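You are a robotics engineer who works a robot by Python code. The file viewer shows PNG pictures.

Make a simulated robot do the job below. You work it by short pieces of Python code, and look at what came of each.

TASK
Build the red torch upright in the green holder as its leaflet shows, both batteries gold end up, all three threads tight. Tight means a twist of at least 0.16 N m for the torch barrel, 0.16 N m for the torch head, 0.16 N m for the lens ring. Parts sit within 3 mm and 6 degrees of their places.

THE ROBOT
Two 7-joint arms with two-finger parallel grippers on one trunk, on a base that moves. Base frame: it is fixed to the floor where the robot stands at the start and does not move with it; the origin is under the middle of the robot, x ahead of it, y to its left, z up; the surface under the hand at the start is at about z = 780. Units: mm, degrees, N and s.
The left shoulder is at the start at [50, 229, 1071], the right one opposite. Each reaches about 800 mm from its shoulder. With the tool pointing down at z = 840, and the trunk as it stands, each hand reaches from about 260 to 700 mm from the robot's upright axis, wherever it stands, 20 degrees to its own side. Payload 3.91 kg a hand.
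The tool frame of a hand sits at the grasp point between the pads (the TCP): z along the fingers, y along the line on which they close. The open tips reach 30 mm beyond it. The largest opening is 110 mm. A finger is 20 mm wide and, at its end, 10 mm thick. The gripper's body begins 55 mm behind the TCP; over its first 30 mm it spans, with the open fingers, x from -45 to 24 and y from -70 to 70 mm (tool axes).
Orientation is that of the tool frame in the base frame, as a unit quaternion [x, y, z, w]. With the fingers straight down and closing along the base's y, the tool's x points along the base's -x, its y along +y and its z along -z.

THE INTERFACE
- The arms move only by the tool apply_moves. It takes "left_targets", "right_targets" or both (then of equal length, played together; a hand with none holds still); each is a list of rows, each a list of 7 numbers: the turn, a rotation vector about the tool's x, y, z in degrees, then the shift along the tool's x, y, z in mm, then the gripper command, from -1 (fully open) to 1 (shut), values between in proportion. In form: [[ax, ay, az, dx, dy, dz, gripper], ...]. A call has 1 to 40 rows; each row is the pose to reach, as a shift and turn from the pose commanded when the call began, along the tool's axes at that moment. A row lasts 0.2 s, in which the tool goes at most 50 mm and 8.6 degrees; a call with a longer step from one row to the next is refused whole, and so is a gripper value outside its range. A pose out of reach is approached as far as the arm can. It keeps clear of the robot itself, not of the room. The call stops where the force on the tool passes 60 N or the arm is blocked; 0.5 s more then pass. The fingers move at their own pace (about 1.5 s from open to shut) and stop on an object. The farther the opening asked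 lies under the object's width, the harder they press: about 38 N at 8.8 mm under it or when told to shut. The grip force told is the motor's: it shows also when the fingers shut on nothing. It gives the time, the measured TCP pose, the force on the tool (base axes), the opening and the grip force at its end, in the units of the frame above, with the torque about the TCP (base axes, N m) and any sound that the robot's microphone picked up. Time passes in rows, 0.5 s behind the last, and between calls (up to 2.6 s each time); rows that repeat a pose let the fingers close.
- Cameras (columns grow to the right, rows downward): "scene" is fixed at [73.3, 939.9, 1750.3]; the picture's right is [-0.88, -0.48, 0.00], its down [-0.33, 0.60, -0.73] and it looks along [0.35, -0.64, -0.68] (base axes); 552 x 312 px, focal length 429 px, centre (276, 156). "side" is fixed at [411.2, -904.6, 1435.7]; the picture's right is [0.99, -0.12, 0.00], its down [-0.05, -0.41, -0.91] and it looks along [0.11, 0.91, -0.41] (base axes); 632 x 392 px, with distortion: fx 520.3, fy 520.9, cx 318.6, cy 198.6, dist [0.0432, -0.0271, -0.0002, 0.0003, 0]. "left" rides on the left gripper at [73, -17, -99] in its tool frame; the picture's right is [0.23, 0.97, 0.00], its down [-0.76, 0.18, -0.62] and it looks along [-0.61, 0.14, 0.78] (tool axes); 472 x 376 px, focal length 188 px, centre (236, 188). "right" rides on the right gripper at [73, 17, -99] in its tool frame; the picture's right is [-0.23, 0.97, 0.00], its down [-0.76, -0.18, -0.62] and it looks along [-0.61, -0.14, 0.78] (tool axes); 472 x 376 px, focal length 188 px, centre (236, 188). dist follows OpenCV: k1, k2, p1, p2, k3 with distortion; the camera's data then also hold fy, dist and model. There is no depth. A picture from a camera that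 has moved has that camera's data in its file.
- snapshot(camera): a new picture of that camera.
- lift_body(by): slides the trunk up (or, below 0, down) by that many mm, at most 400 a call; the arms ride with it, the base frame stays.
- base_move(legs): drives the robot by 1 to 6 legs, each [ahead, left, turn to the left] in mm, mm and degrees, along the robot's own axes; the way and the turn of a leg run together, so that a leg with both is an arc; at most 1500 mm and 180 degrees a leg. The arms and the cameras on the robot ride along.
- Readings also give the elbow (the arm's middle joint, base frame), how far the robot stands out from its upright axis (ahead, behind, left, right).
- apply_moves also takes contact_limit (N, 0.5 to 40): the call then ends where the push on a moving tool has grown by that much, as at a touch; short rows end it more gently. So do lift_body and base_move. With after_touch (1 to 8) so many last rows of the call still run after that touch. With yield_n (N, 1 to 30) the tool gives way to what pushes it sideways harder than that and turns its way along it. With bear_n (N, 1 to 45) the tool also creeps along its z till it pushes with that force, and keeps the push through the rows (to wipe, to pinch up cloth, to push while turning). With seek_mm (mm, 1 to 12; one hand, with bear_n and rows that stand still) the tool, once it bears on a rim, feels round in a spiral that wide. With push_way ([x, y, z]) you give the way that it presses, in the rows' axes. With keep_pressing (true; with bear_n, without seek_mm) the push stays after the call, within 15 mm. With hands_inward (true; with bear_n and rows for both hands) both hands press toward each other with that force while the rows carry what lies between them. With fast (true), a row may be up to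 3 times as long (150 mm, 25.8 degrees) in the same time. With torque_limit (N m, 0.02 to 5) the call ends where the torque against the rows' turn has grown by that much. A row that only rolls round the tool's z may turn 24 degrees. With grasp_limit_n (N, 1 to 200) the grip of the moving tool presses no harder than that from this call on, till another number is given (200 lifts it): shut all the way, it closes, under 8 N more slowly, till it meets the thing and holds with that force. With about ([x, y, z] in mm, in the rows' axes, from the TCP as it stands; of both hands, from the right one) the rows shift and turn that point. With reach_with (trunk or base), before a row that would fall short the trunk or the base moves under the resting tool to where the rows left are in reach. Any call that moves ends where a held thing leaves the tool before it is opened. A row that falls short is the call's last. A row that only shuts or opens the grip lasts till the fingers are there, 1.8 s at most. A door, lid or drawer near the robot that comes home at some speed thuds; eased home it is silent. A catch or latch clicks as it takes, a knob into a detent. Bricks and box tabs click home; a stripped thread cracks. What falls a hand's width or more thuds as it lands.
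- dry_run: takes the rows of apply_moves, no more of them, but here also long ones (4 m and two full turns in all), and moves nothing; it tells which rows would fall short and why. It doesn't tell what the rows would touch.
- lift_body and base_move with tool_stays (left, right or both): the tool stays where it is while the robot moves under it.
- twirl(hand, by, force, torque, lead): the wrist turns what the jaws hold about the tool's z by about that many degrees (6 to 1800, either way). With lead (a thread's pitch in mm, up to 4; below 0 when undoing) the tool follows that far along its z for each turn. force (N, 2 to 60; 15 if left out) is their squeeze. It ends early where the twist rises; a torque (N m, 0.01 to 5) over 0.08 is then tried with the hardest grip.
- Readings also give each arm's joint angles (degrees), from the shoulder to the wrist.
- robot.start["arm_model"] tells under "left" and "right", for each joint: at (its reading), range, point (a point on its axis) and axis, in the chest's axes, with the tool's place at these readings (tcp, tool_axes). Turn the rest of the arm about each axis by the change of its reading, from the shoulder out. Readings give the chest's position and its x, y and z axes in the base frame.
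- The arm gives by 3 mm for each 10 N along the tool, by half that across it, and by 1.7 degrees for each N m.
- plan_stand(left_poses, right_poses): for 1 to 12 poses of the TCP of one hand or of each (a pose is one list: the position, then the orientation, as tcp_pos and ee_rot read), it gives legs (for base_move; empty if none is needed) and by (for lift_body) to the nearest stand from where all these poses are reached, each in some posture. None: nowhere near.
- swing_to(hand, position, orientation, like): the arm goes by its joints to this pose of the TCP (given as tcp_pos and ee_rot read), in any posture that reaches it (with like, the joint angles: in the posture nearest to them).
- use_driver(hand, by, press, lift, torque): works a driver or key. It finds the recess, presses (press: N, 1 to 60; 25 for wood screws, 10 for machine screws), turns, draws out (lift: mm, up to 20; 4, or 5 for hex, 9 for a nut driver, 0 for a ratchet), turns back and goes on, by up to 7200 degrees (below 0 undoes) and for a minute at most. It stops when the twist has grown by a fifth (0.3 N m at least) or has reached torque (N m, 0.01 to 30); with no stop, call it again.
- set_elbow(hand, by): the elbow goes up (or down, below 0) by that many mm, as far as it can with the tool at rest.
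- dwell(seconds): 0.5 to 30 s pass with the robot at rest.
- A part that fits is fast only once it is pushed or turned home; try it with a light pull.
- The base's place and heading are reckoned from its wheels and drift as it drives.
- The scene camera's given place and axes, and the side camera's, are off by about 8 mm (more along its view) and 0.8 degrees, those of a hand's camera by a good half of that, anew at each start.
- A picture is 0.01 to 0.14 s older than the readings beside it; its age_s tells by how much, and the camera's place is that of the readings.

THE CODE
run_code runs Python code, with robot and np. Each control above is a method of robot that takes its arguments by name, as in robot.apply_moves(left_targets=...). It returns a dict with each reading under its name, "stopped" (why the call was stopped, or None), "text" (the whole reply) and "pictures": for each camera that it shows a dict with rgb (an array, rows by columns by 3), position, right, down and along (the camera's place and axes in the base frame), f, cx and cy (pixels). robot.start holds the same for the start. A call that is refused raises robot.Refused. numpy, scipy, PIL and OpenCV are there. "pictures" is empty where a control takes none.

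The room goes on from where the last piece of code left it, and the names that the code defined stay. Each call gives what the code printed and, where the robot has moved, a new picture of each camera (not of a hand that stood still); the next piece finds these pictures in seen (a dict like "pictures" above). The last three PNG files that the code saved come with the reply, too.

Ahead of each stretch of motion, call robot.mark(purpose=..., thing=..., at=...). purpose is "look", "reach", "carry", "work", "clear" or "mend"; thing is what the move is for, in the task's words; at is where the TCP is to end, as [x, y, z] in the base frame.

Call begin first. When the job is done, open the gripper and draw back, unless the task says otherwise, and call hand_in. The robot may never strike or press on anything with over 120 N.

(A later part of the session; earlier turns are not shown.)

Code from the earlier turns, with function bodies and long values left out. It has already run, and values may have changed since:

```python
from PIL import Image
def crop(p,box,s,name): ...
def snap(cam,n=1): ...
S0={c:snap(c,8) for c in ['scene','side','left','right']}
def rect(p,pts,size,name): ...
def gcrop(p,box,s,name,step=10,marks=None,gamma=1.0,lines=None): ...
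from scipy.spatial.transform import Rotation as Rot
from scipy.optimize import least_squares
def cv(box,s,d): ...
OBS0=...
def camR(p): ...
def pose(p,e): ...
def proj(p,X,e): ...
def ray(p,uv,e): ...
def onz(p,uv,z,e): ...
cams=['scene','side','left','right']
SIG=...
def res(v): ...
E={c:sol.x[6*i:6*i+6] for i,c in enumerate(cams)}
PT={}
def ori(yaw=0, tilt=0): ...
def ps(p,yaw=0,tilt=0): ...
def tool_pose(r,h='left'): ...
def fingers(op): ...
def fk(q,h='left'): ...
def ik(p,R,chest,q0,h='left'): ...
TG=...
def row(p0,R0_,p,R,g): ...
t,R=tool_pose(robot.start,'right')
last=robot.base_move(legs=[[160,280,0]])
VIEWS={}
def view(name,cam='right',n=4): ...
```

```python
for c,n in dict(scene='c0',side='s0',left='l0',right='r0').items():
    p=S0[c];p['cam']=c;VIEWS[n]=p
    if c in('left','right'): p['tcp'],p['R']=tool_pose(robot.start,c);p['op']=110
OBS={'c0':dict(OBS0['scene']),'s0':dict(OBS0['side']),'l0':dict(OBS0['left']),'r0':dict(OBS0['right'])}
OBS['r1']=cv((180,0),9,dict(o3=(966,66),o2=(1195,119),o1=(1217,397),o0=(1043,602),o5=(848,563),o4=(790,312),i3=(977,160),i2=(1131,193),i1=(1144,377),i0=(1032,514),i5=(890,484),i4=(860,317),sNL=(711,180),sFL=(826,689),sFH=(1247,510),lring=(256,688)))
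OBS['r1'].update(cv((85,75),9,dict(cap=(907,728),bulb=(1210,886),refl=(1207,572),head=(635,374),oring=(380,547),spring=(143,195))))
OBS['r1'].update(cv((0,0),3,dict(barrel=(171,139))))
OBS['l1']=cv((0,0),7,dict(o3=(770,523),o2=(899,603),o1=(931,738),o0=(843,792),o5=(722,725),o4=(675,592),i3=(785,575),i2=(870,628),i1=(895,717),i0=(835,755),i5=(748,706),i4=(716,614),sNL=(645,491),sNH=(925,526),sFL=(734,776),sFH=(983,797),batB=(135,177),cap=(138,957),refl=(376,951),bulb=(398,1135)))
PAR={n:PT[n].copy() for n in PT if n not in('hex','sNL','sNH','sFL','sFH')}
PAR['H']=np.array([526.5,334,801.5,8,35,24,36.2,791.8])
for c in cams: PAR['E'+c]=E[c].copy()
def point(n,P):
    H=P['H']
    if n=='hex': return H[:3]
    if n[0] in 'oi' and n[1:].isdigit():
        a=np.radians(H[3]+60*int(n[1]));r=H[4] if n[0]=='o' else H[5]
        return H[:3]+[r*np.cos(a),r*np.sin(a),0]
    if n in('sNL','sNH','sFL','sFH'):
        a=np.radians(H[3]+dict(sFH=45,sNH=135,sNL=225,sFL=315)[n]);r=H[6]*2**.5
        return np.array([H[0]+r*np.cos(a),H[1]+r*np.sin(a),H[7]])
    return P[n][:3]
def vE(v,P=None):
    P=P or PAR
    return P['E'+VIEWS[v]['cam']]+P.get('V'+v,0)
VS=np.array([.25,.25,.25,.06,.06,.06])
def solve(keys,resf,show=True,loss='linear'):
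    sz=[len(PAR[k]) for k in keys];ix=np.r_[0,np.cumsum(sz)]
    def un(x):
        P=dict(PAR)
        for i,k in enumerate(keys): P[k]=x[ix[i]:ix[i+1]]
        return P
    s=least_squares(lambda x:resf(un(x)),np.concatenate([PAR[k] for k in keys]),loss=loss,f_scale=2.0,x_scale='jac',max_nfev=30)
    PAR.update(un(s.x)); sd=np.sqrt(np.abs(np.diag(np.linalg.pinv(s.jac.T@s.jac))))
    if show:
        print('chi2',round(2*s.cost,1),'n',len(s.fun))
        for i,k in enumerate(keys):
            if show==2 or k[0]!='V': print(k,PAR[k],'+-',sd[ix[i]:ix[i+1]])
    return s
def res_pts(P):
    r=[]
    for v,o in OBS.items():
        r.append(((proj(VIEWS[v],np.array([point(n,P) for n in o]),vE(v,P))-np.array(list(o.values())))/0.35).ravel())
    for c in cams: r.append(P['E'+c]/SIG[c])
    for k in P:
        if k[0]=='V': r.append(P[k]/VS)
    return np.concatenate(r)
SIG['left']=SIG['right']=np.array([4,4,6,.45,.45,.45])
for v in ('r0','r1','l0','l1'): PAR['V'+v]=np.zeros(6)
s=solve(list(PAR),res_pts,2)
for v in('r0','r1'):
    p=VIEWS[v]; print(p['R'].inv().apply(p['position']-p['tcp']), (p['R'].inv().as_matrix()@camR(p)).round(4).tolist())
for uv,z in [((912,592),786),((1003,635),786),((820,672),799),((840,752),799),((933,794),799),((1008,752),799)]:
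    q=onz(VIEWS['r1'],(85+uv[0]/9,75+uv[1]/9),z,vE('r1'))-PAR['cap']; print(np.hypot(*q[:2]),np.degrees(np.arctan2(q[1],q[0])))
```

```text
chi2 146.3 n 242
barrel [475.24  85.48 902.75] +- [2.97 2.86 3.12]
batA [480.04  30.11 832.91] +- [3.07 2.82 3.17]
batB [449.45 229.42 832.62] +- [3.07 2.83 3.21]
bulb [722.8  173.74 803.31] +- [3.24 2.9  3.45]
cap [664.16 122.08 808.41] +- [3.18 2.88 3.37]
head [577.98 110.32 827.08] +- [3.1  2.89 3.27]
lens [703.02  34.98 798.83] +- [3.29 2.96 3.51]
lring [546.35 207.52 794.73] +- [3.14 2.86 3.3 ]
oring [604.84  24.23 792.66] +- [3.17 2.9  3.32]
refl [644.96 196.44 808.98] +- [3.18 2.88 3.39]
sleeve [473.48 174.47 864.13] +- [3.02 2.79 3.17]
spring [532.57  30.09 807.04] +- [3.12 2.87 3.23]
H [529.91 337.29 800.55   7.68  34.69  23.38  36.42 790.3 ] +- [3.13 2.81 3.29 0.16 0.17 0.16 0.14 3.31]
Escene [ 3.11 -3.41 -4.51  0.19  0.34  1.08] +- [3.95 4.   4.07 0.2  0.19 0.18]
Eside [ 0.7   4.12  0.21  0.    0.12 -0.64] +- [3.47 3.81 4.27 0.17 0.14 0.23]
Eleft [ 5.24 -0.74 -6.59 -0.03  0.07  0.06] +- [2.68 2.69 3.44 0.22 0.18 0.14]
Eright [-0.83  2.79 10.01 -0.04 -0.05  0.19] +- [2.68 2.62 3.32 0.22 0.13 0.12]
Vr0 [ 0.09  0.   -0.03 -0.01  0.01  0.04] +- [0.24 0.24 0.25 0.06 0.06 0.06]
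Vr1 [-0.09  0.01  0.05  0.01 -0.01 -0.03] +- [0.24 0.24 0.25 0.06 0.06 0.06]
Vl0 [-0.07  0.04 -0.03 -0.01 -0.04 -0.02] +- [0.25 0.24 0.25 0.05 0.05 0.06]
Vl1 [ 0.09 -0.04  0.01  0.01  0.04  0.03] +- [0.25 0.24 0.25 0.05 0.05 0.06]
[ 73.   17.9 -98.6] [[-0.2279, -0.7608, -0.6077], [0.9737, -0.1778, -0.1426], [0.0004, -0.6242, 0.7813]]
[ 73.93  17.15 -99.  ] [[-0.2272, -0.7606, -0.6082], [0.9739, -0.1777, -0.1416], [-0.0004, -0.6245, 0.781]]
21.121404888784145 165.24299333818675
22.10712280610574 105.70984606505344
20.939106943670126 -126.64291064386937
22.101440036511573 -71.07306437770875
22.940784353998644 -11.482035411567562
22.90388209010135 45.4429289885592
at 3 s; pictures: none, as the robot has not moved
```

```python
from scipy.ndimage import gaussian_filter1d, map_coordinates, gaussian_filter
CAMT=np.array([73.,17,-99]); CAMR=Rot.from_matrix(np.array([[-0.2276,-0.7607,-0.6079],[0.9738,-0.1778,-0.1421],[0,-0.6243,0.7812]]))
def G(op): return float(np.clip(1-op/55,-1,1))
def yaw_of(R):
    x=R.apply([-1,0,0]); return np.degrees(np.arctan2(x[1],x[0]))
CMD=dict(p=np.array([576.,246.9,1045.6]),yaw=-0.1,op=110)
def brief(r):
    t,R=tool_pose(r,'right')
    print('t',r['time_s'],'stopped:',r['stopped'],'| tcp',t,'yaw %.1f'%yaw_of(R),'lean',np.degrees(R.apply([0,0,1])[:2]),'F',r['right_force'],'M',r['right_moment'],'open',r['right_opening'],'grip',r['right_finger_force'],'q',r['right_joint angles'],'chest',r['chest position'])
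    for l in r['text'].split('\n'):
        if not l.startswith(('left_','right_tcp','right_ee','right_force:','right_moment:','right_opening','right_finger','right_joint','right_elbow','time_s','trunk travel','robot x','stands out','chest')): print('   ',l)
def path(wps,vmax=42,wmax=7.5,rnd=18,acc=14):
    # wps: list of (x,y,z,yaw,opening); returns samples, corners rounded, eased at both ends
    W=np.array([np.r_[CMD['p'],CMD['yaw'],CMD['op']]]+[list(w) for w in wps],float)
    def sl(D): return np.maximum(np.linalg.norm(D[:,:3],axis=1),np.abs(D[:,3])*vmax/wmax)+1e-6
    s=np.r_[0,np.cumsum(sl(np.diff(W,axis=0)))]
    n=max(int(s[-1]),8);u=np.linspace(0,s[-1],n)
    D=np.stack([np.interp(u,s,W[:,i]) for i in range(5)],1)
    if len(wps)>1:
        Dp=np.r_[2*D[0]-D[:0:-1],D,2*D[-1]-D[-2::-1]]
        D=gaussian_filter1d(Dp,rnd,axis=0,mode='nearest')[n-1:2*n-1];D[0]=W[0];D[-1]=W[-1]
    s=np.r_[0,np.cumsum(sl(np.diff(D,axis=0)))]
    for N in range(1,200):
        k=np.arange(N);v=np.minimum(vmax,acc*np.minimum(k+1,N-k-0.5))
        if v.sum()>=s[-1]: break
    u=np.cumsum(v)/v.sum()*s[-1]
    return np.stack([np.interp(u,s,D[:,i]) for i in range(5)],1)
def run(S,show=True,**kw):
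    global last
    rows=[row(CMD['p'],ori(CMD['yaw']),w[:3],ori(w[3]),G(w[4])) for w in S]
    last=robot.apply_moves(right_targets=rows,**kw)
    CMD.update(p=np.array(S[-1][:3],float),yaw=float(S[-1][3]),op=float(S[-1][4]))
    if show: print(len(rows),'rows');brief(last)
    if last['stopped']: print('!! CMD needs sync')
    return last
def go(wps,vmax=42,rnd=18,acc=14,**kw): return run(path(wps,vmax=vmax,rnd=rnd,acc=acc),**kw)
def poses3(p):
    Rc=Rot.from_matrix(camR(p))*CAMR.inv(); tc=p['position']-Rc.apply(CAMT)
    print('cmd',CMD['p'],round(CMD['yaw'],2),'| tcp',p['tcp'],'%.2f'%yaw_of(p['R']),'| cam',tc,'%.2f'%yaw_of(Rc),np.degrees(Rc.apply([0,0,1])[:2]),'| fk',fk(np.array(last['right_joint angles']),'right')[0])
robot.mark(purpose='reach',thing='tail cap',at=[664,122,823])
go([(664,122,885,-73,62)])
p=view('r2');poses3(p)
gcrop(p,(0,0,472,280),3,'a.png',step=20,marks=proj(p,np.array([PAR[n] for n in PT if n in PAR]),vE('r2')))
```

```text
13 rows
t 6.2 stopped: None | tcp [665.  121.7 884.6] yaw -73.3 lean [-0.23 -0.12] F [0.4, 0.8, 0.0] M [-0.02, -0.02, -0.02] open 61.6 grip 0.0 q [91.7, 35.5, -91.8, 90.0, -88.5, 89.3, -52.4] chest [161.3, 282.0, 1071.8]
    right joints allow a turn about the tool's z of: [220.0, -120.0]
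cmd [664. 122. 885.] -73.0 | tcp [665.  121.7 884.6] -73.33 | cam [663.91 122.16 884.06] -73.23 [-0.16  0.09] | fk [ 503.98 -160.27 -186.6 ]
at 6 s; pictures: scene, right, side, a.png
```

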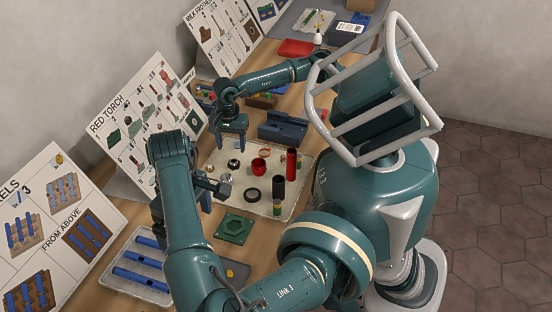

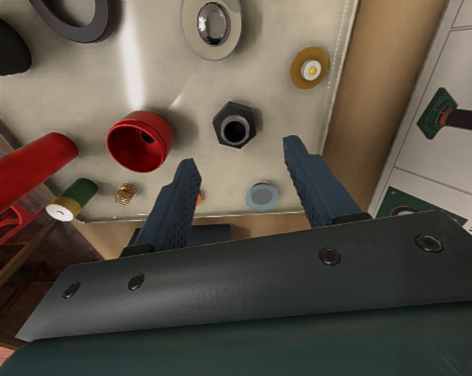

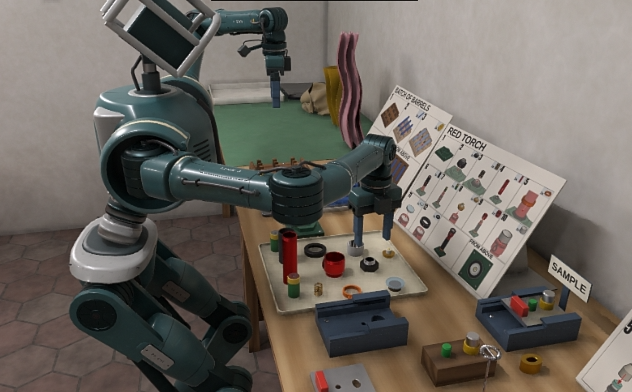

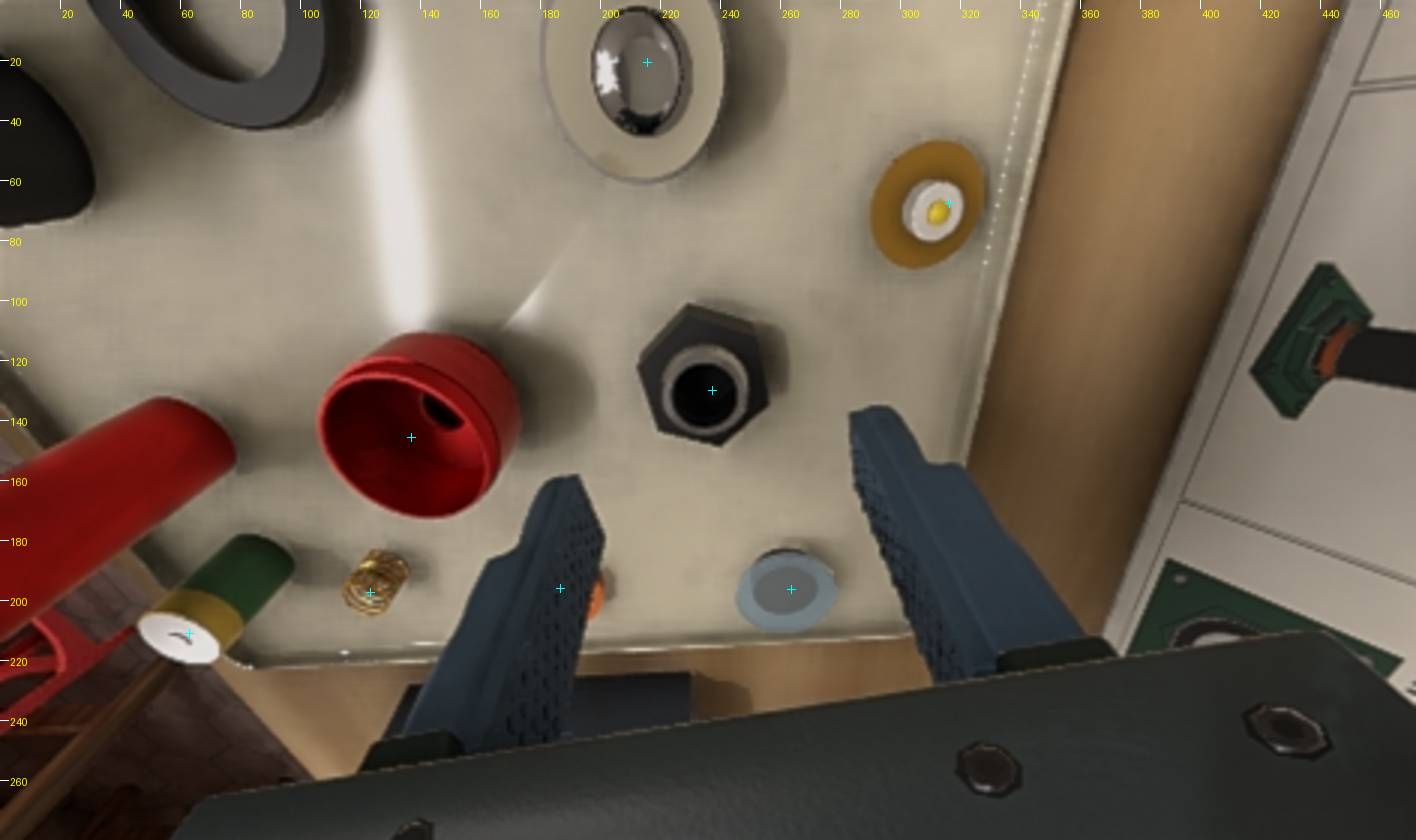

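```python
gcrop(p,(170,40,340,215),8,'a.png',gamma=0.7)
gcrop(p,(35,100,185,230),8,'b.png',gamma=0.7)
def multi(ims,name,cols=None):
    cols=cols or len(ims);w=max(i.width for i in ims);h=max(i.height for i in ims)
    M=Image.new('RGB',(w*cols,h*((len(ims)+cols-1)//cols)))
    for k,i in enumerate(ims): M.paste(i,((k%cols)*w,(k//cols)*h))
    M.save(name)
multi([gcrop(VIEWS['r1'],(140,155,180,195),14,None,gamma=0.7),gcrop(VIEWS['r1'],(305,120,345,160),14,None,gamma=0.7),gcrop(p,(170,150,210,190),14,None,gamma=0.7),gcrop(p,(270,128,310,168),14,None,gamma=0.7)],'c.png',2)
```

```text
at 6 s; pictures: a.png, b.png, c.png
```

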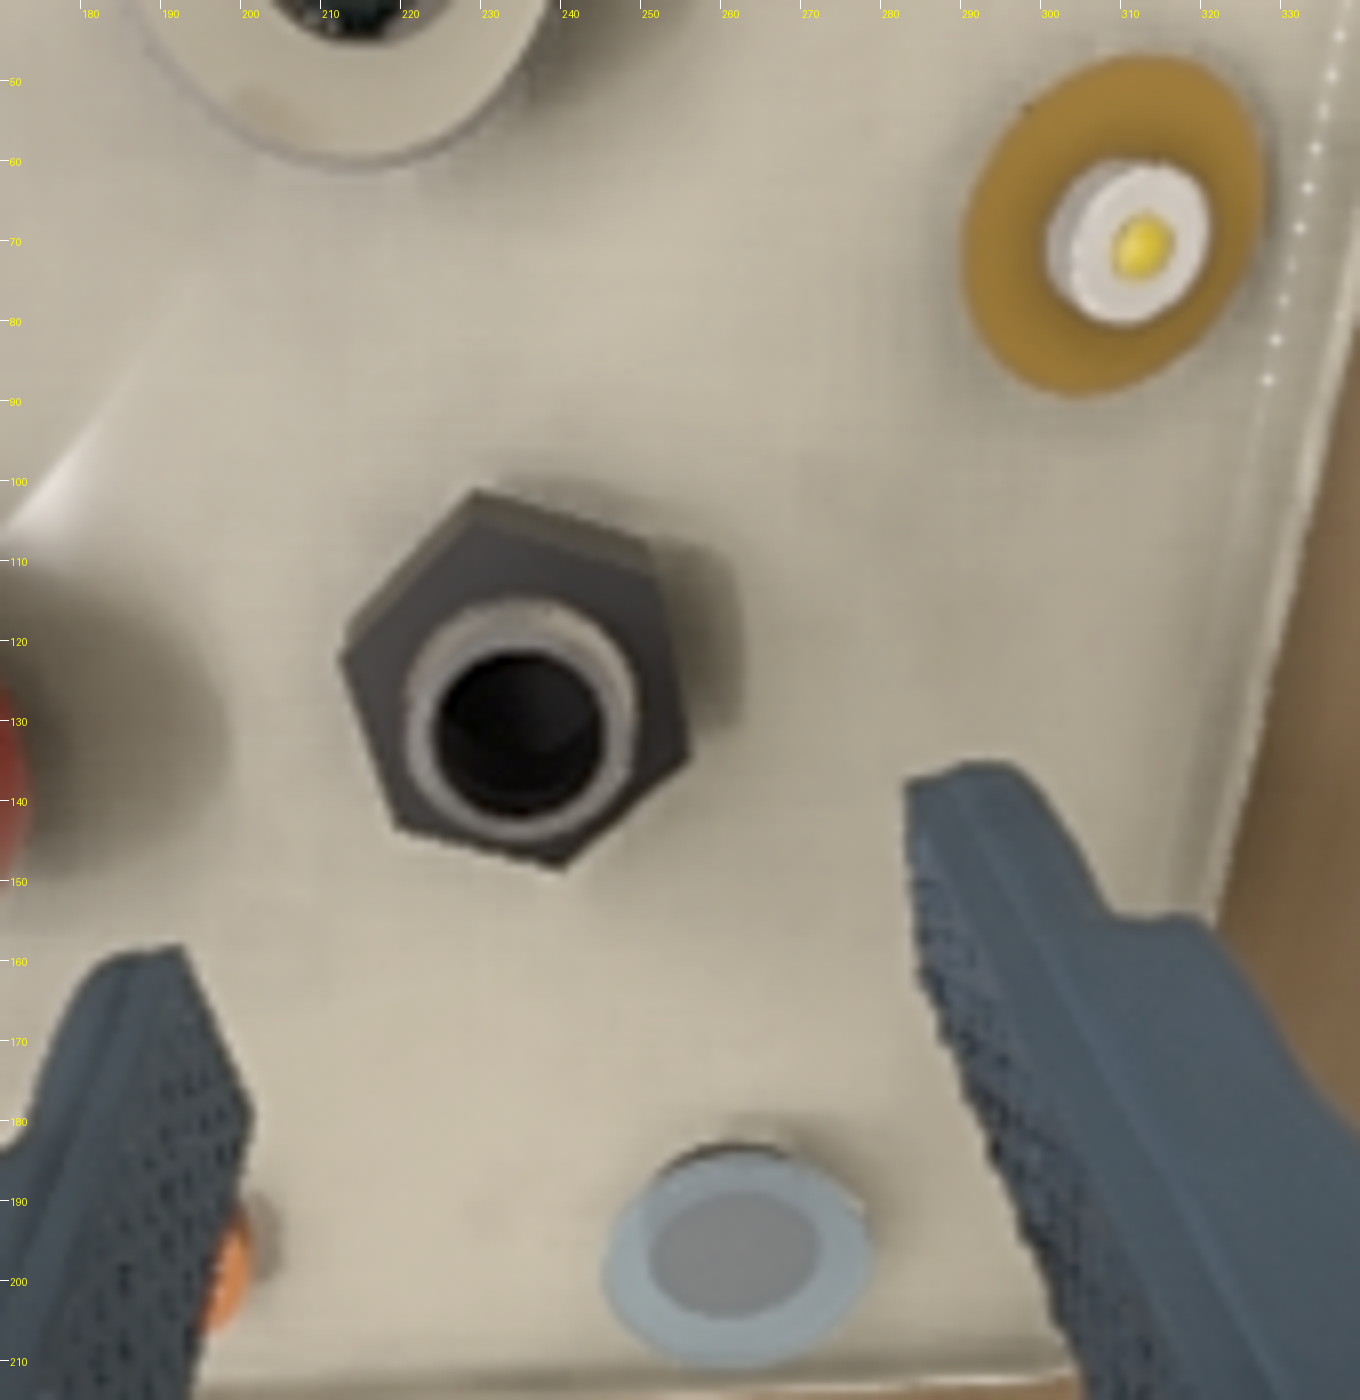

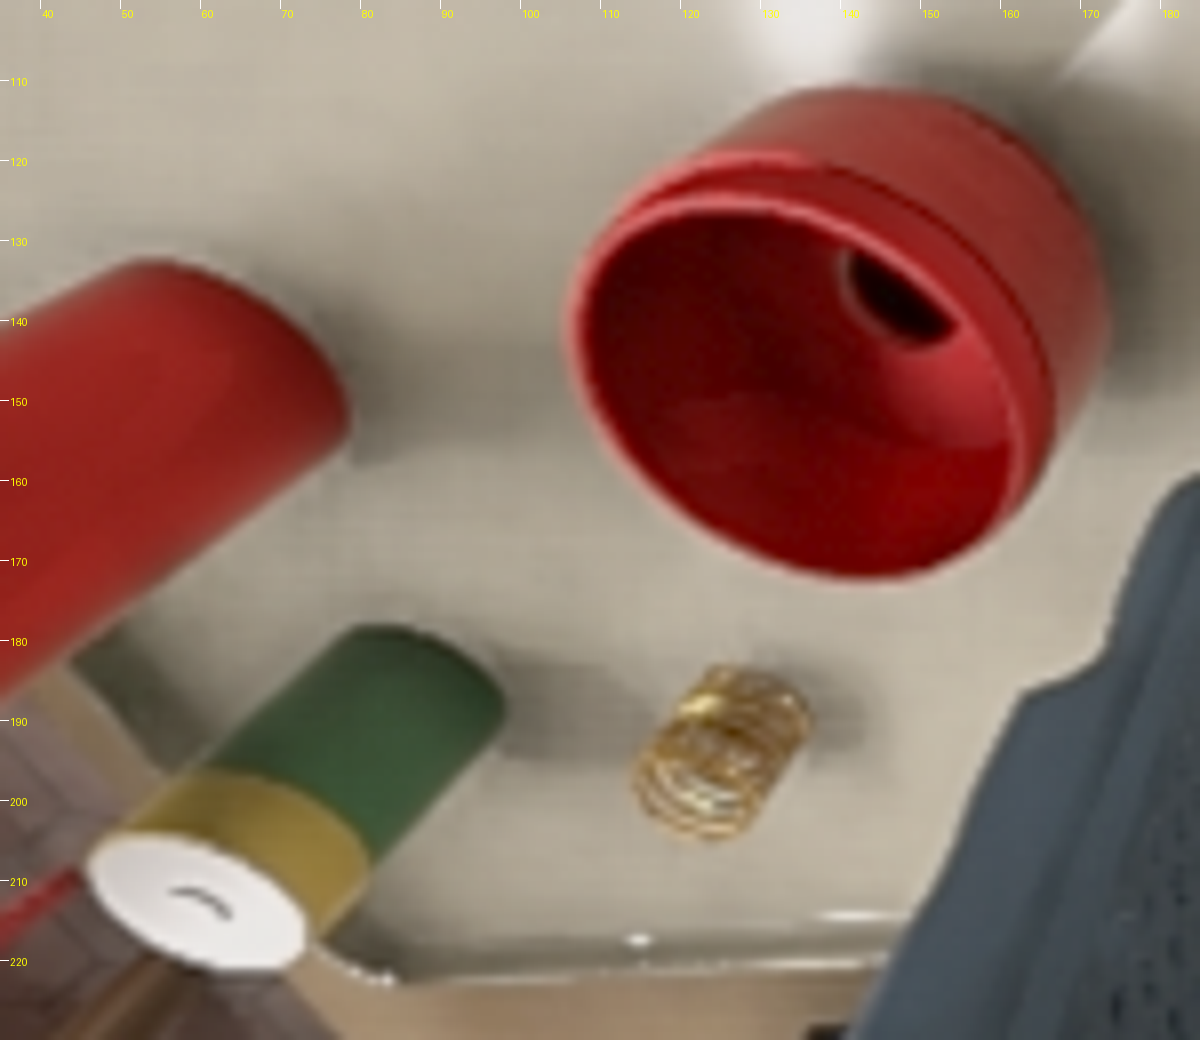

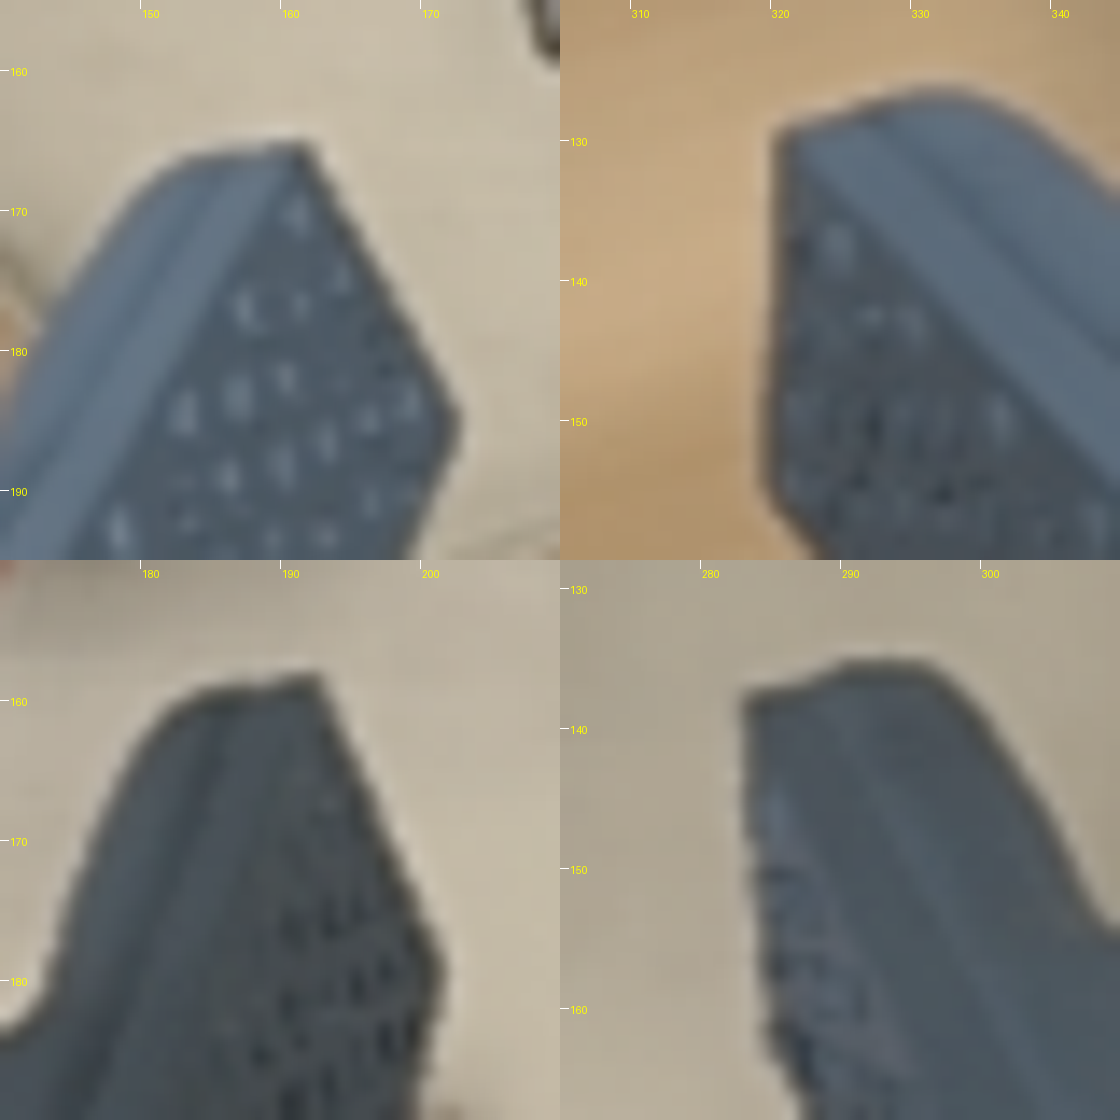

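```python
FING=[('right',109.9,[(162.0,164.9),(173.1,185.3),(320.3,129.2),(319.3,155.1)]),('right',61.8,[(192.9,158.1),(201.9,179.1),(282.9,137.4),(284.6,162.3)]),('left',110,[(160,137),(161,162),(303.2,166.5),(294.2,184.7)])]
M=CAMR.as_matrix()
TV={'right':dict(position=CAMT,right=M[:,0],down=M[:,1],along=M[:,2],f=188.3,cx=236.,cy=188.),
    'left':dict(position=CAMT*[1,-1,1],right=M[:,0]*[-1,1,-1],down=M[:,1]*[1,-1,1],along=M[:,2]*[1,-1,1],f=188.3,cx=236.,cy=188.)}
PAR['F']=np.array([10.,0,30])
def res_f(P):
    w,d,z=P['F'];r=[(P['F']-[10,0,30])/[1,1.5,.5]]
    for c,op,uv in FING:
        h=op/2+d
        r.append(((proj(TV[c],np.array([[w,-h,z],[-w,-h,z],[w,h,z],[-w,h,z]]),P['E'+c])-uv)/0.4).ravel())
    return np.concatenate(r)
PAR['C']=np.array([-13,22,799,786.])
_pt=point
def point(n,P):
    if n[:2] in('ct','cb') and n[2:].isdigit():
        C=P['C'];a=np.radians(C[0]+60*int(n[2]))
        return np.array([P['cap'][0]+C[1]*np.cos(a),P['cap'][1]+C[1]*np.sin(a),C[2] if n[1]=='t' else C[3]])
    return _pt(n,P)
OBS['r2']=cv((170,40),8,dict(cap=(519,737),bulb=(1141,247),lens=(738,1262),cb2=(475,487),cb1=(647,538),ct1=(657,574),ct0=(694,760),ct5=(563,874),ct4=(396,829),ct3=(337,658)))
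OBS['r2'].update(cv((35,100),8,dict(batA=(199,904),spring=(696,790))))
PAR['Vr2']=np.zeros(6); VS=np.array([.4,.4,.4,.08,.08,.08])
s=solve([k for k in PAR if k!='F'],res_pts,1); print(res_f(PAR)*0.4)
s=solve(list(PAR),lambda P:np.r_[res_pts(P),res_f(P)],2); print(res_f(PAR)*0.4)
```

```text
chi2 153.1 n 272
barrel [473.19  85.99 902.72] +- [0.71 1.06 3.04]
batA [477.24  30.61 833.56] +- [0.8  0.8  3.08]
batB [447.11 229.47 832.63] +- [0.86 0.94 3.12]
bulb [720.19 173.89 802.62] +- [0.87 0.84 3.37]
cap [661.7  122.39 807.89] +- [0.77 0.8  3.26]
head [575.6 110.7 826.8] +- [0.82 0.95 3.2 ]
lens [700.96  35.4  798.15] +- [0.83 0.89 3.28]
lring [543.89 207.71 794.53] +- [0.87 0.9  3.24]
oring [602.39  24.69 792.27] +- [0.85 0.87 3.23]
refl [642.48 196.67 808.5 ] +- [0.91 0.92 3.32]
sleeve [471.15 174.56 864.14] +- [0.84 0.93 3.09]
spring [530.32  30.51 806.59] +- [0.78 0.8  3.12]
H [527.44 337.34 800.27   7.71  34.66  23.36  36.39 790.05] +- [0.92 0.92 3.23 0.17 0.17 0.16 0.14 3.25]
Escene [ 3.61 -3.66 -4.62  0.14  0.4   0.97] +- [3.8  3.92 3.92 0.18 0.17 0.18]
Eside [-0.14  2.57  0.14 -0.08  0.06 -0.5 ] +- [2.96 3.72 3.63 0.16 0.14 0.2 ]
Eleft [ 5.39 -1.66 -7.78  0.1   0.13  0.06] +- [1.68 2.36 2.64 0.21 0.16 0.15]
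Eright [-0.93  1.02  9.42  0.07 -0.05  0.17] +- [0.99 2.07 2.48 0.18 0.13 0.13]
C [-12.14  22.12 799.43 784.35] +- [0.37 0.2  3.35 3.52]
[ 0.    0.    0.    0.34 -4.5   0.82 -3.86 -5.2  -2.39 -4.88 -1.84 -0.13 -4.39  0.24 -3.32 -4.43 -2.53 -3.62 -2.33 -0.02  1.2  -0.61 -1.17 -7.3
  0.04 -7.66  0.32]
chi2 209.8 n 299
barrel [472.92  85.98 898.49] +- [0.51 0.77 1.15]
batA [476.8   30.86 828.92] +- [0.58 0.57 1.05]
batB [447.62 229.11 828.92] +- [0.53 0.6  1.08]
bulb [719.55 172.77 798.17] +- [0.63 0.55 1.39]
cap [660.92 121.51 803.25] +- [0.47 0.56 1.22]
head [575.09 110.12 822.51] +- [0.63 0.75 1.28]
lens [699.93  34.38 793.55] +- [0.64 0.75 1.3 ]
lring [543.81 207.03 790.69] +- [0.6  0.6  1.25]
oring [601.54  24.21 787.73] +- [0.68 0.72 1.26]
refl [642.05 195.53 804.09] +- [0.69 0.67 1.34]
sleeve [471.29 173.97 860.24] +- [0.59 0.61 1.15]
spring [529.6   30.4  802.05] +- [0.57 0.61 1.09]
H [527.91 336.22 797.04   7.47  34.49  23.24  36.19 786.77] +- [0.56 0.49 1.18 0.15 0.16 0.15 0.13 1.2 ]
Escene [ 2.36 -4.52  3.1  -0.04  0.48  1.15] +- [3.71 3.75 3.32 0.16 0.16 0.17]
Eside [-2.21  7.95  2.83 -0.02  0.18 -0.25] +- [2.84 3.25 3.4  0.15 0.13 0.18]
Eleft [ 1.61 -1.82 -1.58  0.3   0.18  0.48] +- [0.37 0.51 0.95 0.14 0.11 0.09]
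Eright [-2.28 -1.65 13.32  0.14 -0.05  0.46] +- [0.32 0.46 0.93 0.14 0.11 0.09]
Vr0 [ 0.56 -0.17 -0.03  0.04  0.05  0.07] +- [0.37 0.37 0.38 0.07 0.07 0.07]
Vr1 [-0.36  0.11  0.34 -0.03 -0.05 -0.08] +- [0.35 0.35 0.35 0.07 0.06 0.07]
Vl0 [ 0.32  0.06 -0.18 -0.02  0.08 -0.04] +- [0.37 0.38 0.38 0.07 0.06 0.07]
Vl1 [ 0.1  -0.11 -0.26  0.03 -0.02 -0.02] +- [0.38 0.38 0.39 0.07 0.07 0.07]
F [ 9.66  0.58 29.85] +- [0.11 0.29 0.49]
C [-12.39  22.14 794.72 779.64] +- [0.36 0.2  1.43 1.78]
Vr2 [ 0.2   0.37  0.29 -0.04  0.05 -0.03] +- [0.38 0.36 0.36 0.07 0.07 0.07]
[-0.13  0.16 -0.12 -0.56 -0.33  0.   -0.17  0.19  0.    0.16  0.26 -0.23 -0.48  0.18  0.14 -0.3   0.23  0.27  0.1   0.4   0.7  -0.13 -1.34  0.05
  0.11 -0.74  0.54]
at 6 s; pictures: none, as the robot has not moved
```

```python
def edge_pts(p,uv,nr,w=2.5,sig=0.5,wsig=None):
    im=p['f32'];s=np.arange(-w-1,w+1.01,0.1);out=[];st=[]
    tn=np.stack([-nr[:,1],nr[:,0]],1)
    prof=0
    for o in(-0.7,0,0.7):
        X=uv[:,None,:]+s[None,:,None]*nr[:,None,:]+o*tn[:,None,:]-0.5
        if 'spl' not in p:
            from scipy.ndimage import spline_filter
            p['spl']=[spline_filter(im[:,:,c],3) for c in range(3)]
        prof=prof+np.stack([map_coordinates(p['spl'][c],[X[...,1],X[...,0]],order=3,mode='nearest',prefilter=False) for c in range(3)],-1)/3
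    g=np.linalg.norm(gaussian_filter1d(prof,sig*10,axis=1,order=1,mode='nearest'),axis=2)*10
    for i in range(len(uv)):
        a=g[i];pk=[k for k in range(10,len(s)-10) if a[k]>=a[k-1] and a[k]>a[k+1]]
        if not pk: out.append(uv[i]);st.append(0);continue
        k=max(pk,key=lambda k:a[k]*np.exp(-.5*(s[k]/(wsig or w*0.7))**2))
        d=0.5*(a[k-1]-a[k+1])/(a[k-1]-2*a[k]+a[k+1])
        out.append(uv[i]+nr[i]*(s[k]+0.1*d));st.append(a[k])
    return np.array(out),np.array(st)
multi([gcrop(VIEWS['l1'],(135,130,175,170),14,None,gamma=0.7),gcrop(VIEWS['l1'],(285,160,325,200),14,None,gamma=0.7)],'c.png',2)
_proj=proj
def proj(p,X,e):
    uv=_proj(p,X,e[:6])
    if len(e)>6: c=np.array([p['cx'],p['cy']]); uv=c+(uv-c)*(1+e[6]/100)+e[7:9]
    return uv
import copy
PAR0=copy.deepcopy(PAR);SIG0=dict(SIG)
for c in cams: PAR['E'+c]=np.r_[PAR['E'+c],0,0,0]; SIG[c]=np.r_[SIG0[c],3,3,3]
def vE(v,P=None):
    P=P or PAR
    e=P['E'+VIEWS[v]['cam']].copy(); e[:6]+=P.get('V'+v,0); return e
FL=FING.pop()
s=solve(list(PAR),lambda P:np.r_[res_pts(P),res_f(P)],1); print(res_f(PAR)*0.4)
PAR=copy.deepcopy(PAR0);SIG=dict(SIG0)
s=solve(list(PAR),lambda P:np.r_[res_pts(P),res_f(P)],1); print(res_f(PAR)*0.4)
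```

```text
chi2 165.7 n 303
barrel [472.32  85.95 898.64] +- [0.57 0.8  1.26]
batA [475.97  30.67 829.1 ] +- [0.67 0.65 1.14]
batB [446.39 229.56 828.77] +- [0.72 0.75 1.27]
bulb [719.46 173.67 798.02] +- [0.68 0.66 1.58]
cap [660.67 122.18 803.4 ] +- [0.49 0.67 1.38]
head [574.53 110.61 822.45] +- [0.68 0.81 1.4 ]
lens [699.92  34.95 793.51] +- [0.66 0.88 1.46]
lring [543.01 207.85 790.35] +- [0.7  0.7  1.41]
oring [601.1   24.58 787.6 ] +- [0.73 0.83 1.42]
refl [641.63 196.59 804.09] +- [0.73 0.77 1.5 ]
sleeve [470.4  174.41 860.12] +- [0.7  0.72 1.26]
spring [529.01  30.57 802.02] +- [0.66 0.68 1.2 ]
H [526.86 337.61 796.24   7.61  34.69  23.38  36.39 786.09] +- [0.72 0.72 1.42 0.16 0.18 0.16 0.15 1.42]
Escene [ 2.05 -4.03  1.    0.04  0.34  1.02 -0.4  -1.3  -0.48] +- [3.89 3.97 7.73 0.33 0.33 0.17 0.7  2.37 2.34]
Eside [-1.79  6.78 -1.58 -0.07  0.08 -0.34  0.18 -0.32  0.09] +- [3.02 3.45 7.68 0.3  0.29 0.2  0.72 2.5  2.52]
Eleft [ 3.29 -3.92 -4.62  0.06 -0.01  0.2   0.05 -1.4   0.31] +- [2.22 2.17 3.75 0.33 0.21 0.14 0.77 1.12 1.26]
Eright [-2.55 -1.26 12.91  0.22 -0.01  0.39 -0.24 -0.22  0.13] +- [0.43 0.52 1.33 0.23 0.14 0.09 0.52 0.6  0.85]
F [ 9.59  0.77 29.87] +- [0.13 0.32 0.49]
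C [-12.28  22.19 794.86 779.65] +- [0.36 0.2  1.56 1.89]
[-0.16  0.21 -0.1  -0.31 -0.33  0.04 -0.39  0.05  0.3  -0.02  0.22 -0.14 -0.4   0.09 -0.03 -0.19  0.42  0.27 -0.01]
chi2 168.4 n 291
barrel [472.38  85.9  898.58] +- [0.53 0.79 1.17]
batA [476.2   30.65 828.9 ] +- [0.61 0.59 1.06]
batB [446.37 229.57 828.79] +- [0.6  0.69 1.14]
bulb [719.55 173.58 797.92] +- [0.63 0.59 1.4 ]
cap [660.72 122.07 803.27] +- [0.48 0.58 1.23]
head [574.64 110.54 822.35] +- [0.64 0.77 1.29]
lens [699.96  34.79 793.36] +- [0.65 0.75 1.31]
lring [543.06 207.68 790.38] +- [0.63 0.66 1.27]
oring [601.29  24.53 787.41] +- [0.68 0.73 1.27]
refl [641.72 196.4  804.03] +- [0.7  0.71 1.35]
sleeve [470.48 174.46 860.06] +- [0.63 0.7  1.19]
spring [529.19  30.51 801.88] +- [0.59 0.63 1.11]
H [526.81 337.4  796.35   7.61  34.7   23.38  36.39 786.24] +- [0.62 0.65 1.25 0.16 0.17 0.16 0.14 1.24]
Escene [ 3.08 -3.64 -2.23 -0.01  0.46  1.03] +- [3.74 3.81 3.63 0.17 0.16 0.17]
Eside [-1.04  7.3  -0.02 -0.04  0.08 -0.32] +- [2.87 3.27 3.48 0.15 0.13 0.19]
Eleft [ 5.02 -3.3  -5.09  0.21  0.17  0.21] +- [1.54 1.78 1.48 0.2  0.16 0.14]
Eright [-2.53 -1.27 12.64  0.25  0.04  0.39] +- [0.33 0.47 0.97 0.15 0.11 0.09]
F [ 9.59  0.76 29.88] +- [0.13 0.3  0.49]
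C [-12.29  22.19 794.76 779.54] +- [0.36 0.2  1.44 1.8 ]
[-0.16  0.2  -0.1  -0.33 -0.34  0.02 -0.39  0.03  0.32 -0.02  0.23 -0.14 -0.41  0.1  -0.04 -0.19  0.43  0.29 -0.01]
at 6 s; pictures: c.png
```

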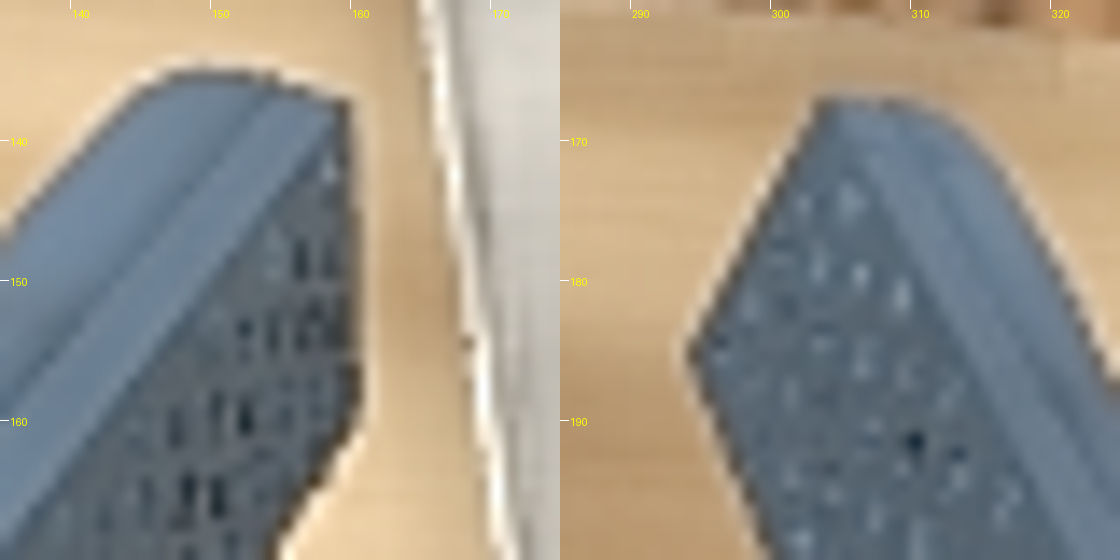

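```python
FING.append(('left',110,[(160.1,137.1),(161.1,159.6),(303.4,167.1),(293.8,185.4)]))
s=solve(list(PAR),lambda P:np.r_[res_pts(P),res_f(P)],0); print(2*s.cost,PAR['cap'],PAR['C'],PAR['H'],PAR['Eright'],PAR['Vr2'])
go([(660.7,122,850,-72.1,56),(660.7,122,820.5,-72.1,54)],vmax=20,acc=8,rnd=8)
p=view('r3');poses3(p)
gcrop(p,(170,100,320,220),8,'a.png',gamma=0.7,marks=proj(p,np.array([point(n,PAR) for n in ['cap','cb1','cb2']+['ct%d'%i for i in range(6)]]),vE('r3')))
```

```text
191.46846263558342 [660.96 121.54 803.53] [-12.32  22.11 795.01 779.96] [527.7  335.92 797.2    7.57  34.47  23.23  36.19 786.9 ] [-2.27 -1.66 13.32  0.13 -0.05  0.4 ] [ 0.25  0.41  0.23 -0.05  0.05 -0.04]
6 rows
t 7.9 stopped: None | tcp [661.1 121.  822. ] yaw -72.2 lean [-0.16 -0.03] F [0.3, 0.6, 0.3] M [0.03, 0.0, 0.04] open 54.8 grip 0.1 q [85.5, 35.3, -94.5, 89.8, -93.5, 83.0, -53.1] chest [161.3, 282.0, 1071.8]
    right joints allow a turn about the tool's z of: [220.0, -110.0]
cmd [660.7 122.  820.5] -72.1 | tcp [661.1 121.  822. ] -72.18 | cam [660.83 121.43 820.62] -72.01 [-0.2   0.13] | fk [ 500.46 -159.89 -250.72]
at 8 s; pictures: scene, right, side, a.png
```

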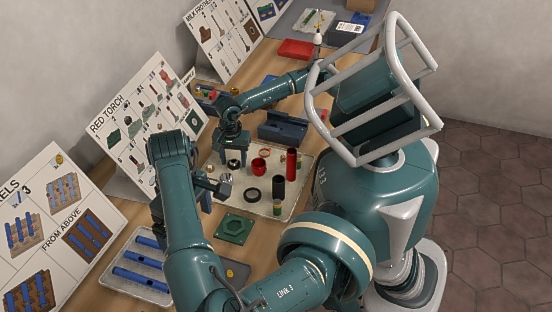

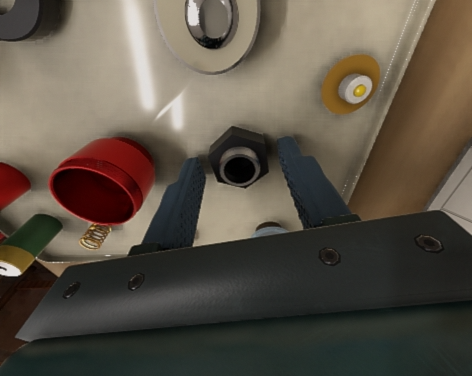

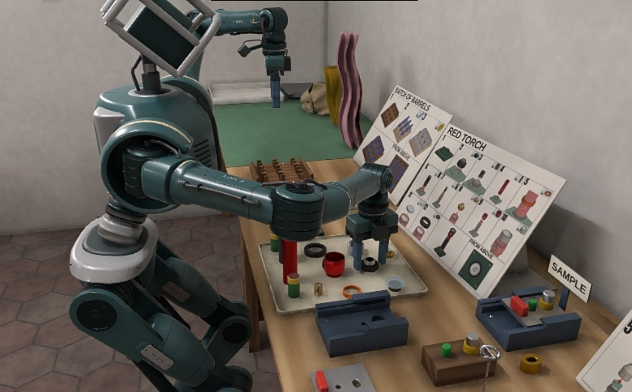

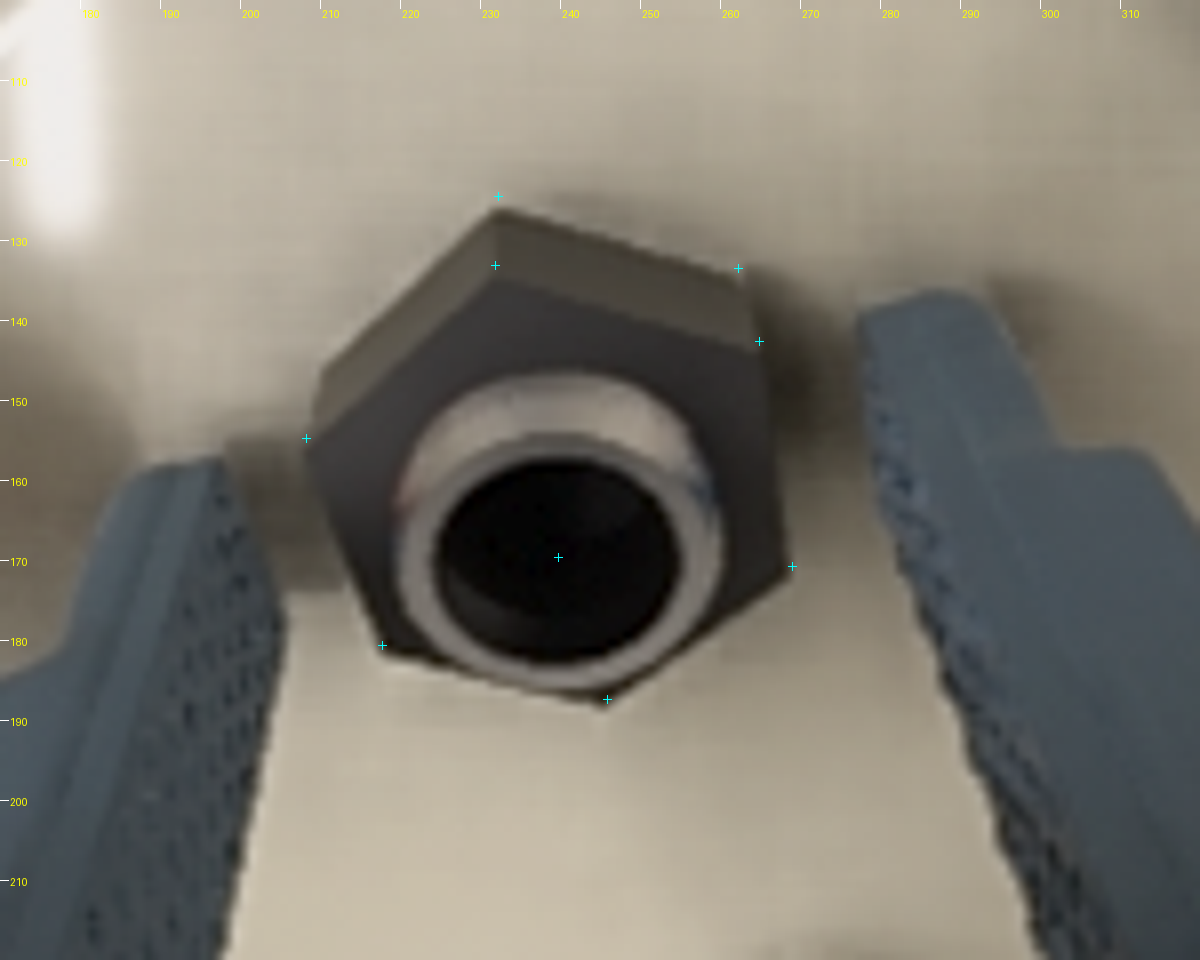

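```python
OBS['r3']=cv((170,100),8,dict(cap=(556,564),cb2=(496,205),cb1=(738,279),cb3=(320,374),ct2=(494,275),ct1=(759,353),ct0=(792,575),ct5=(605,710),ct4=(381,655),ct3=(305,447)))
PAR['Vr3']=np.zeros(6)
FING.append(('right',54.6,[(170+222/8,100+456/8),(170+289/8,100+622/8),(170+858/8,100+312/8),(170+880/8,100+508/8)]))
s=solve(list(PAR),lambda P:np.r_[res_pts(P),res_f(P)],0); print(2*s.cost,PAR['cap'],PAR['C'],PAR['H'],PAR['Eright'],PAR['Vr2'],PAR['Vr3'])
print(last['right_elbow'])
el=np.array(last['right_elbow'])
sp=view('s3','side')
gcrop(sp,(180,120,430,320),5,'a.png',marks=proj(sp,np.array([el+[0,0,d] for d in(-80,-60,-40,0,40,60)]+[el+[d,0,0] for d in(-60,60)]),vE('s3')))
CH=np.array([160.6,281.6,1071.4])
q=np.array(last['right_joint angles'])
for tp in ([600,230,880],[527,336,860],[527,336,826]):
    q,e=ik(np.array(tp),ori(-52),CH,q,'right');print(q,fk(q,'right')[2][3]+CH)
gcrop(p,(0,0,472,280),3,'b.png',step=20)
```

```text
200.41528989771643 [660.86 121.62 804.1 ] [-12.3   22.09 796.13 781.7 ] [527.69 335.79 797.53   7.57  34.46  23.22  36.17 787.26] [-2.29 -1.75 13.09  0.08 -0.04  0.4 ] [ 0.19  0.61  0.25 -0.07  0.05 -0.03] [ 0.07 -0.25  0.    0.03  0.01  0.  ]
[475.4, -109.4, 1049.3]
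[ 91.02  23.82 -91.49  98.68 -89.24  88.79 -53.16] [ 502.23  -54.27 1076.07]
[ 88.91   6.81 -92.75  99.36 -91.55  87.33 -35.38] [ 520.69   35.74 1064.51]
[ 85.84   6.56 -95.79  98.56 -95.05  84.43 -35.54] [ 519.86   37.   1046.85]
at 8 s; pictures: a.png, b.png
```

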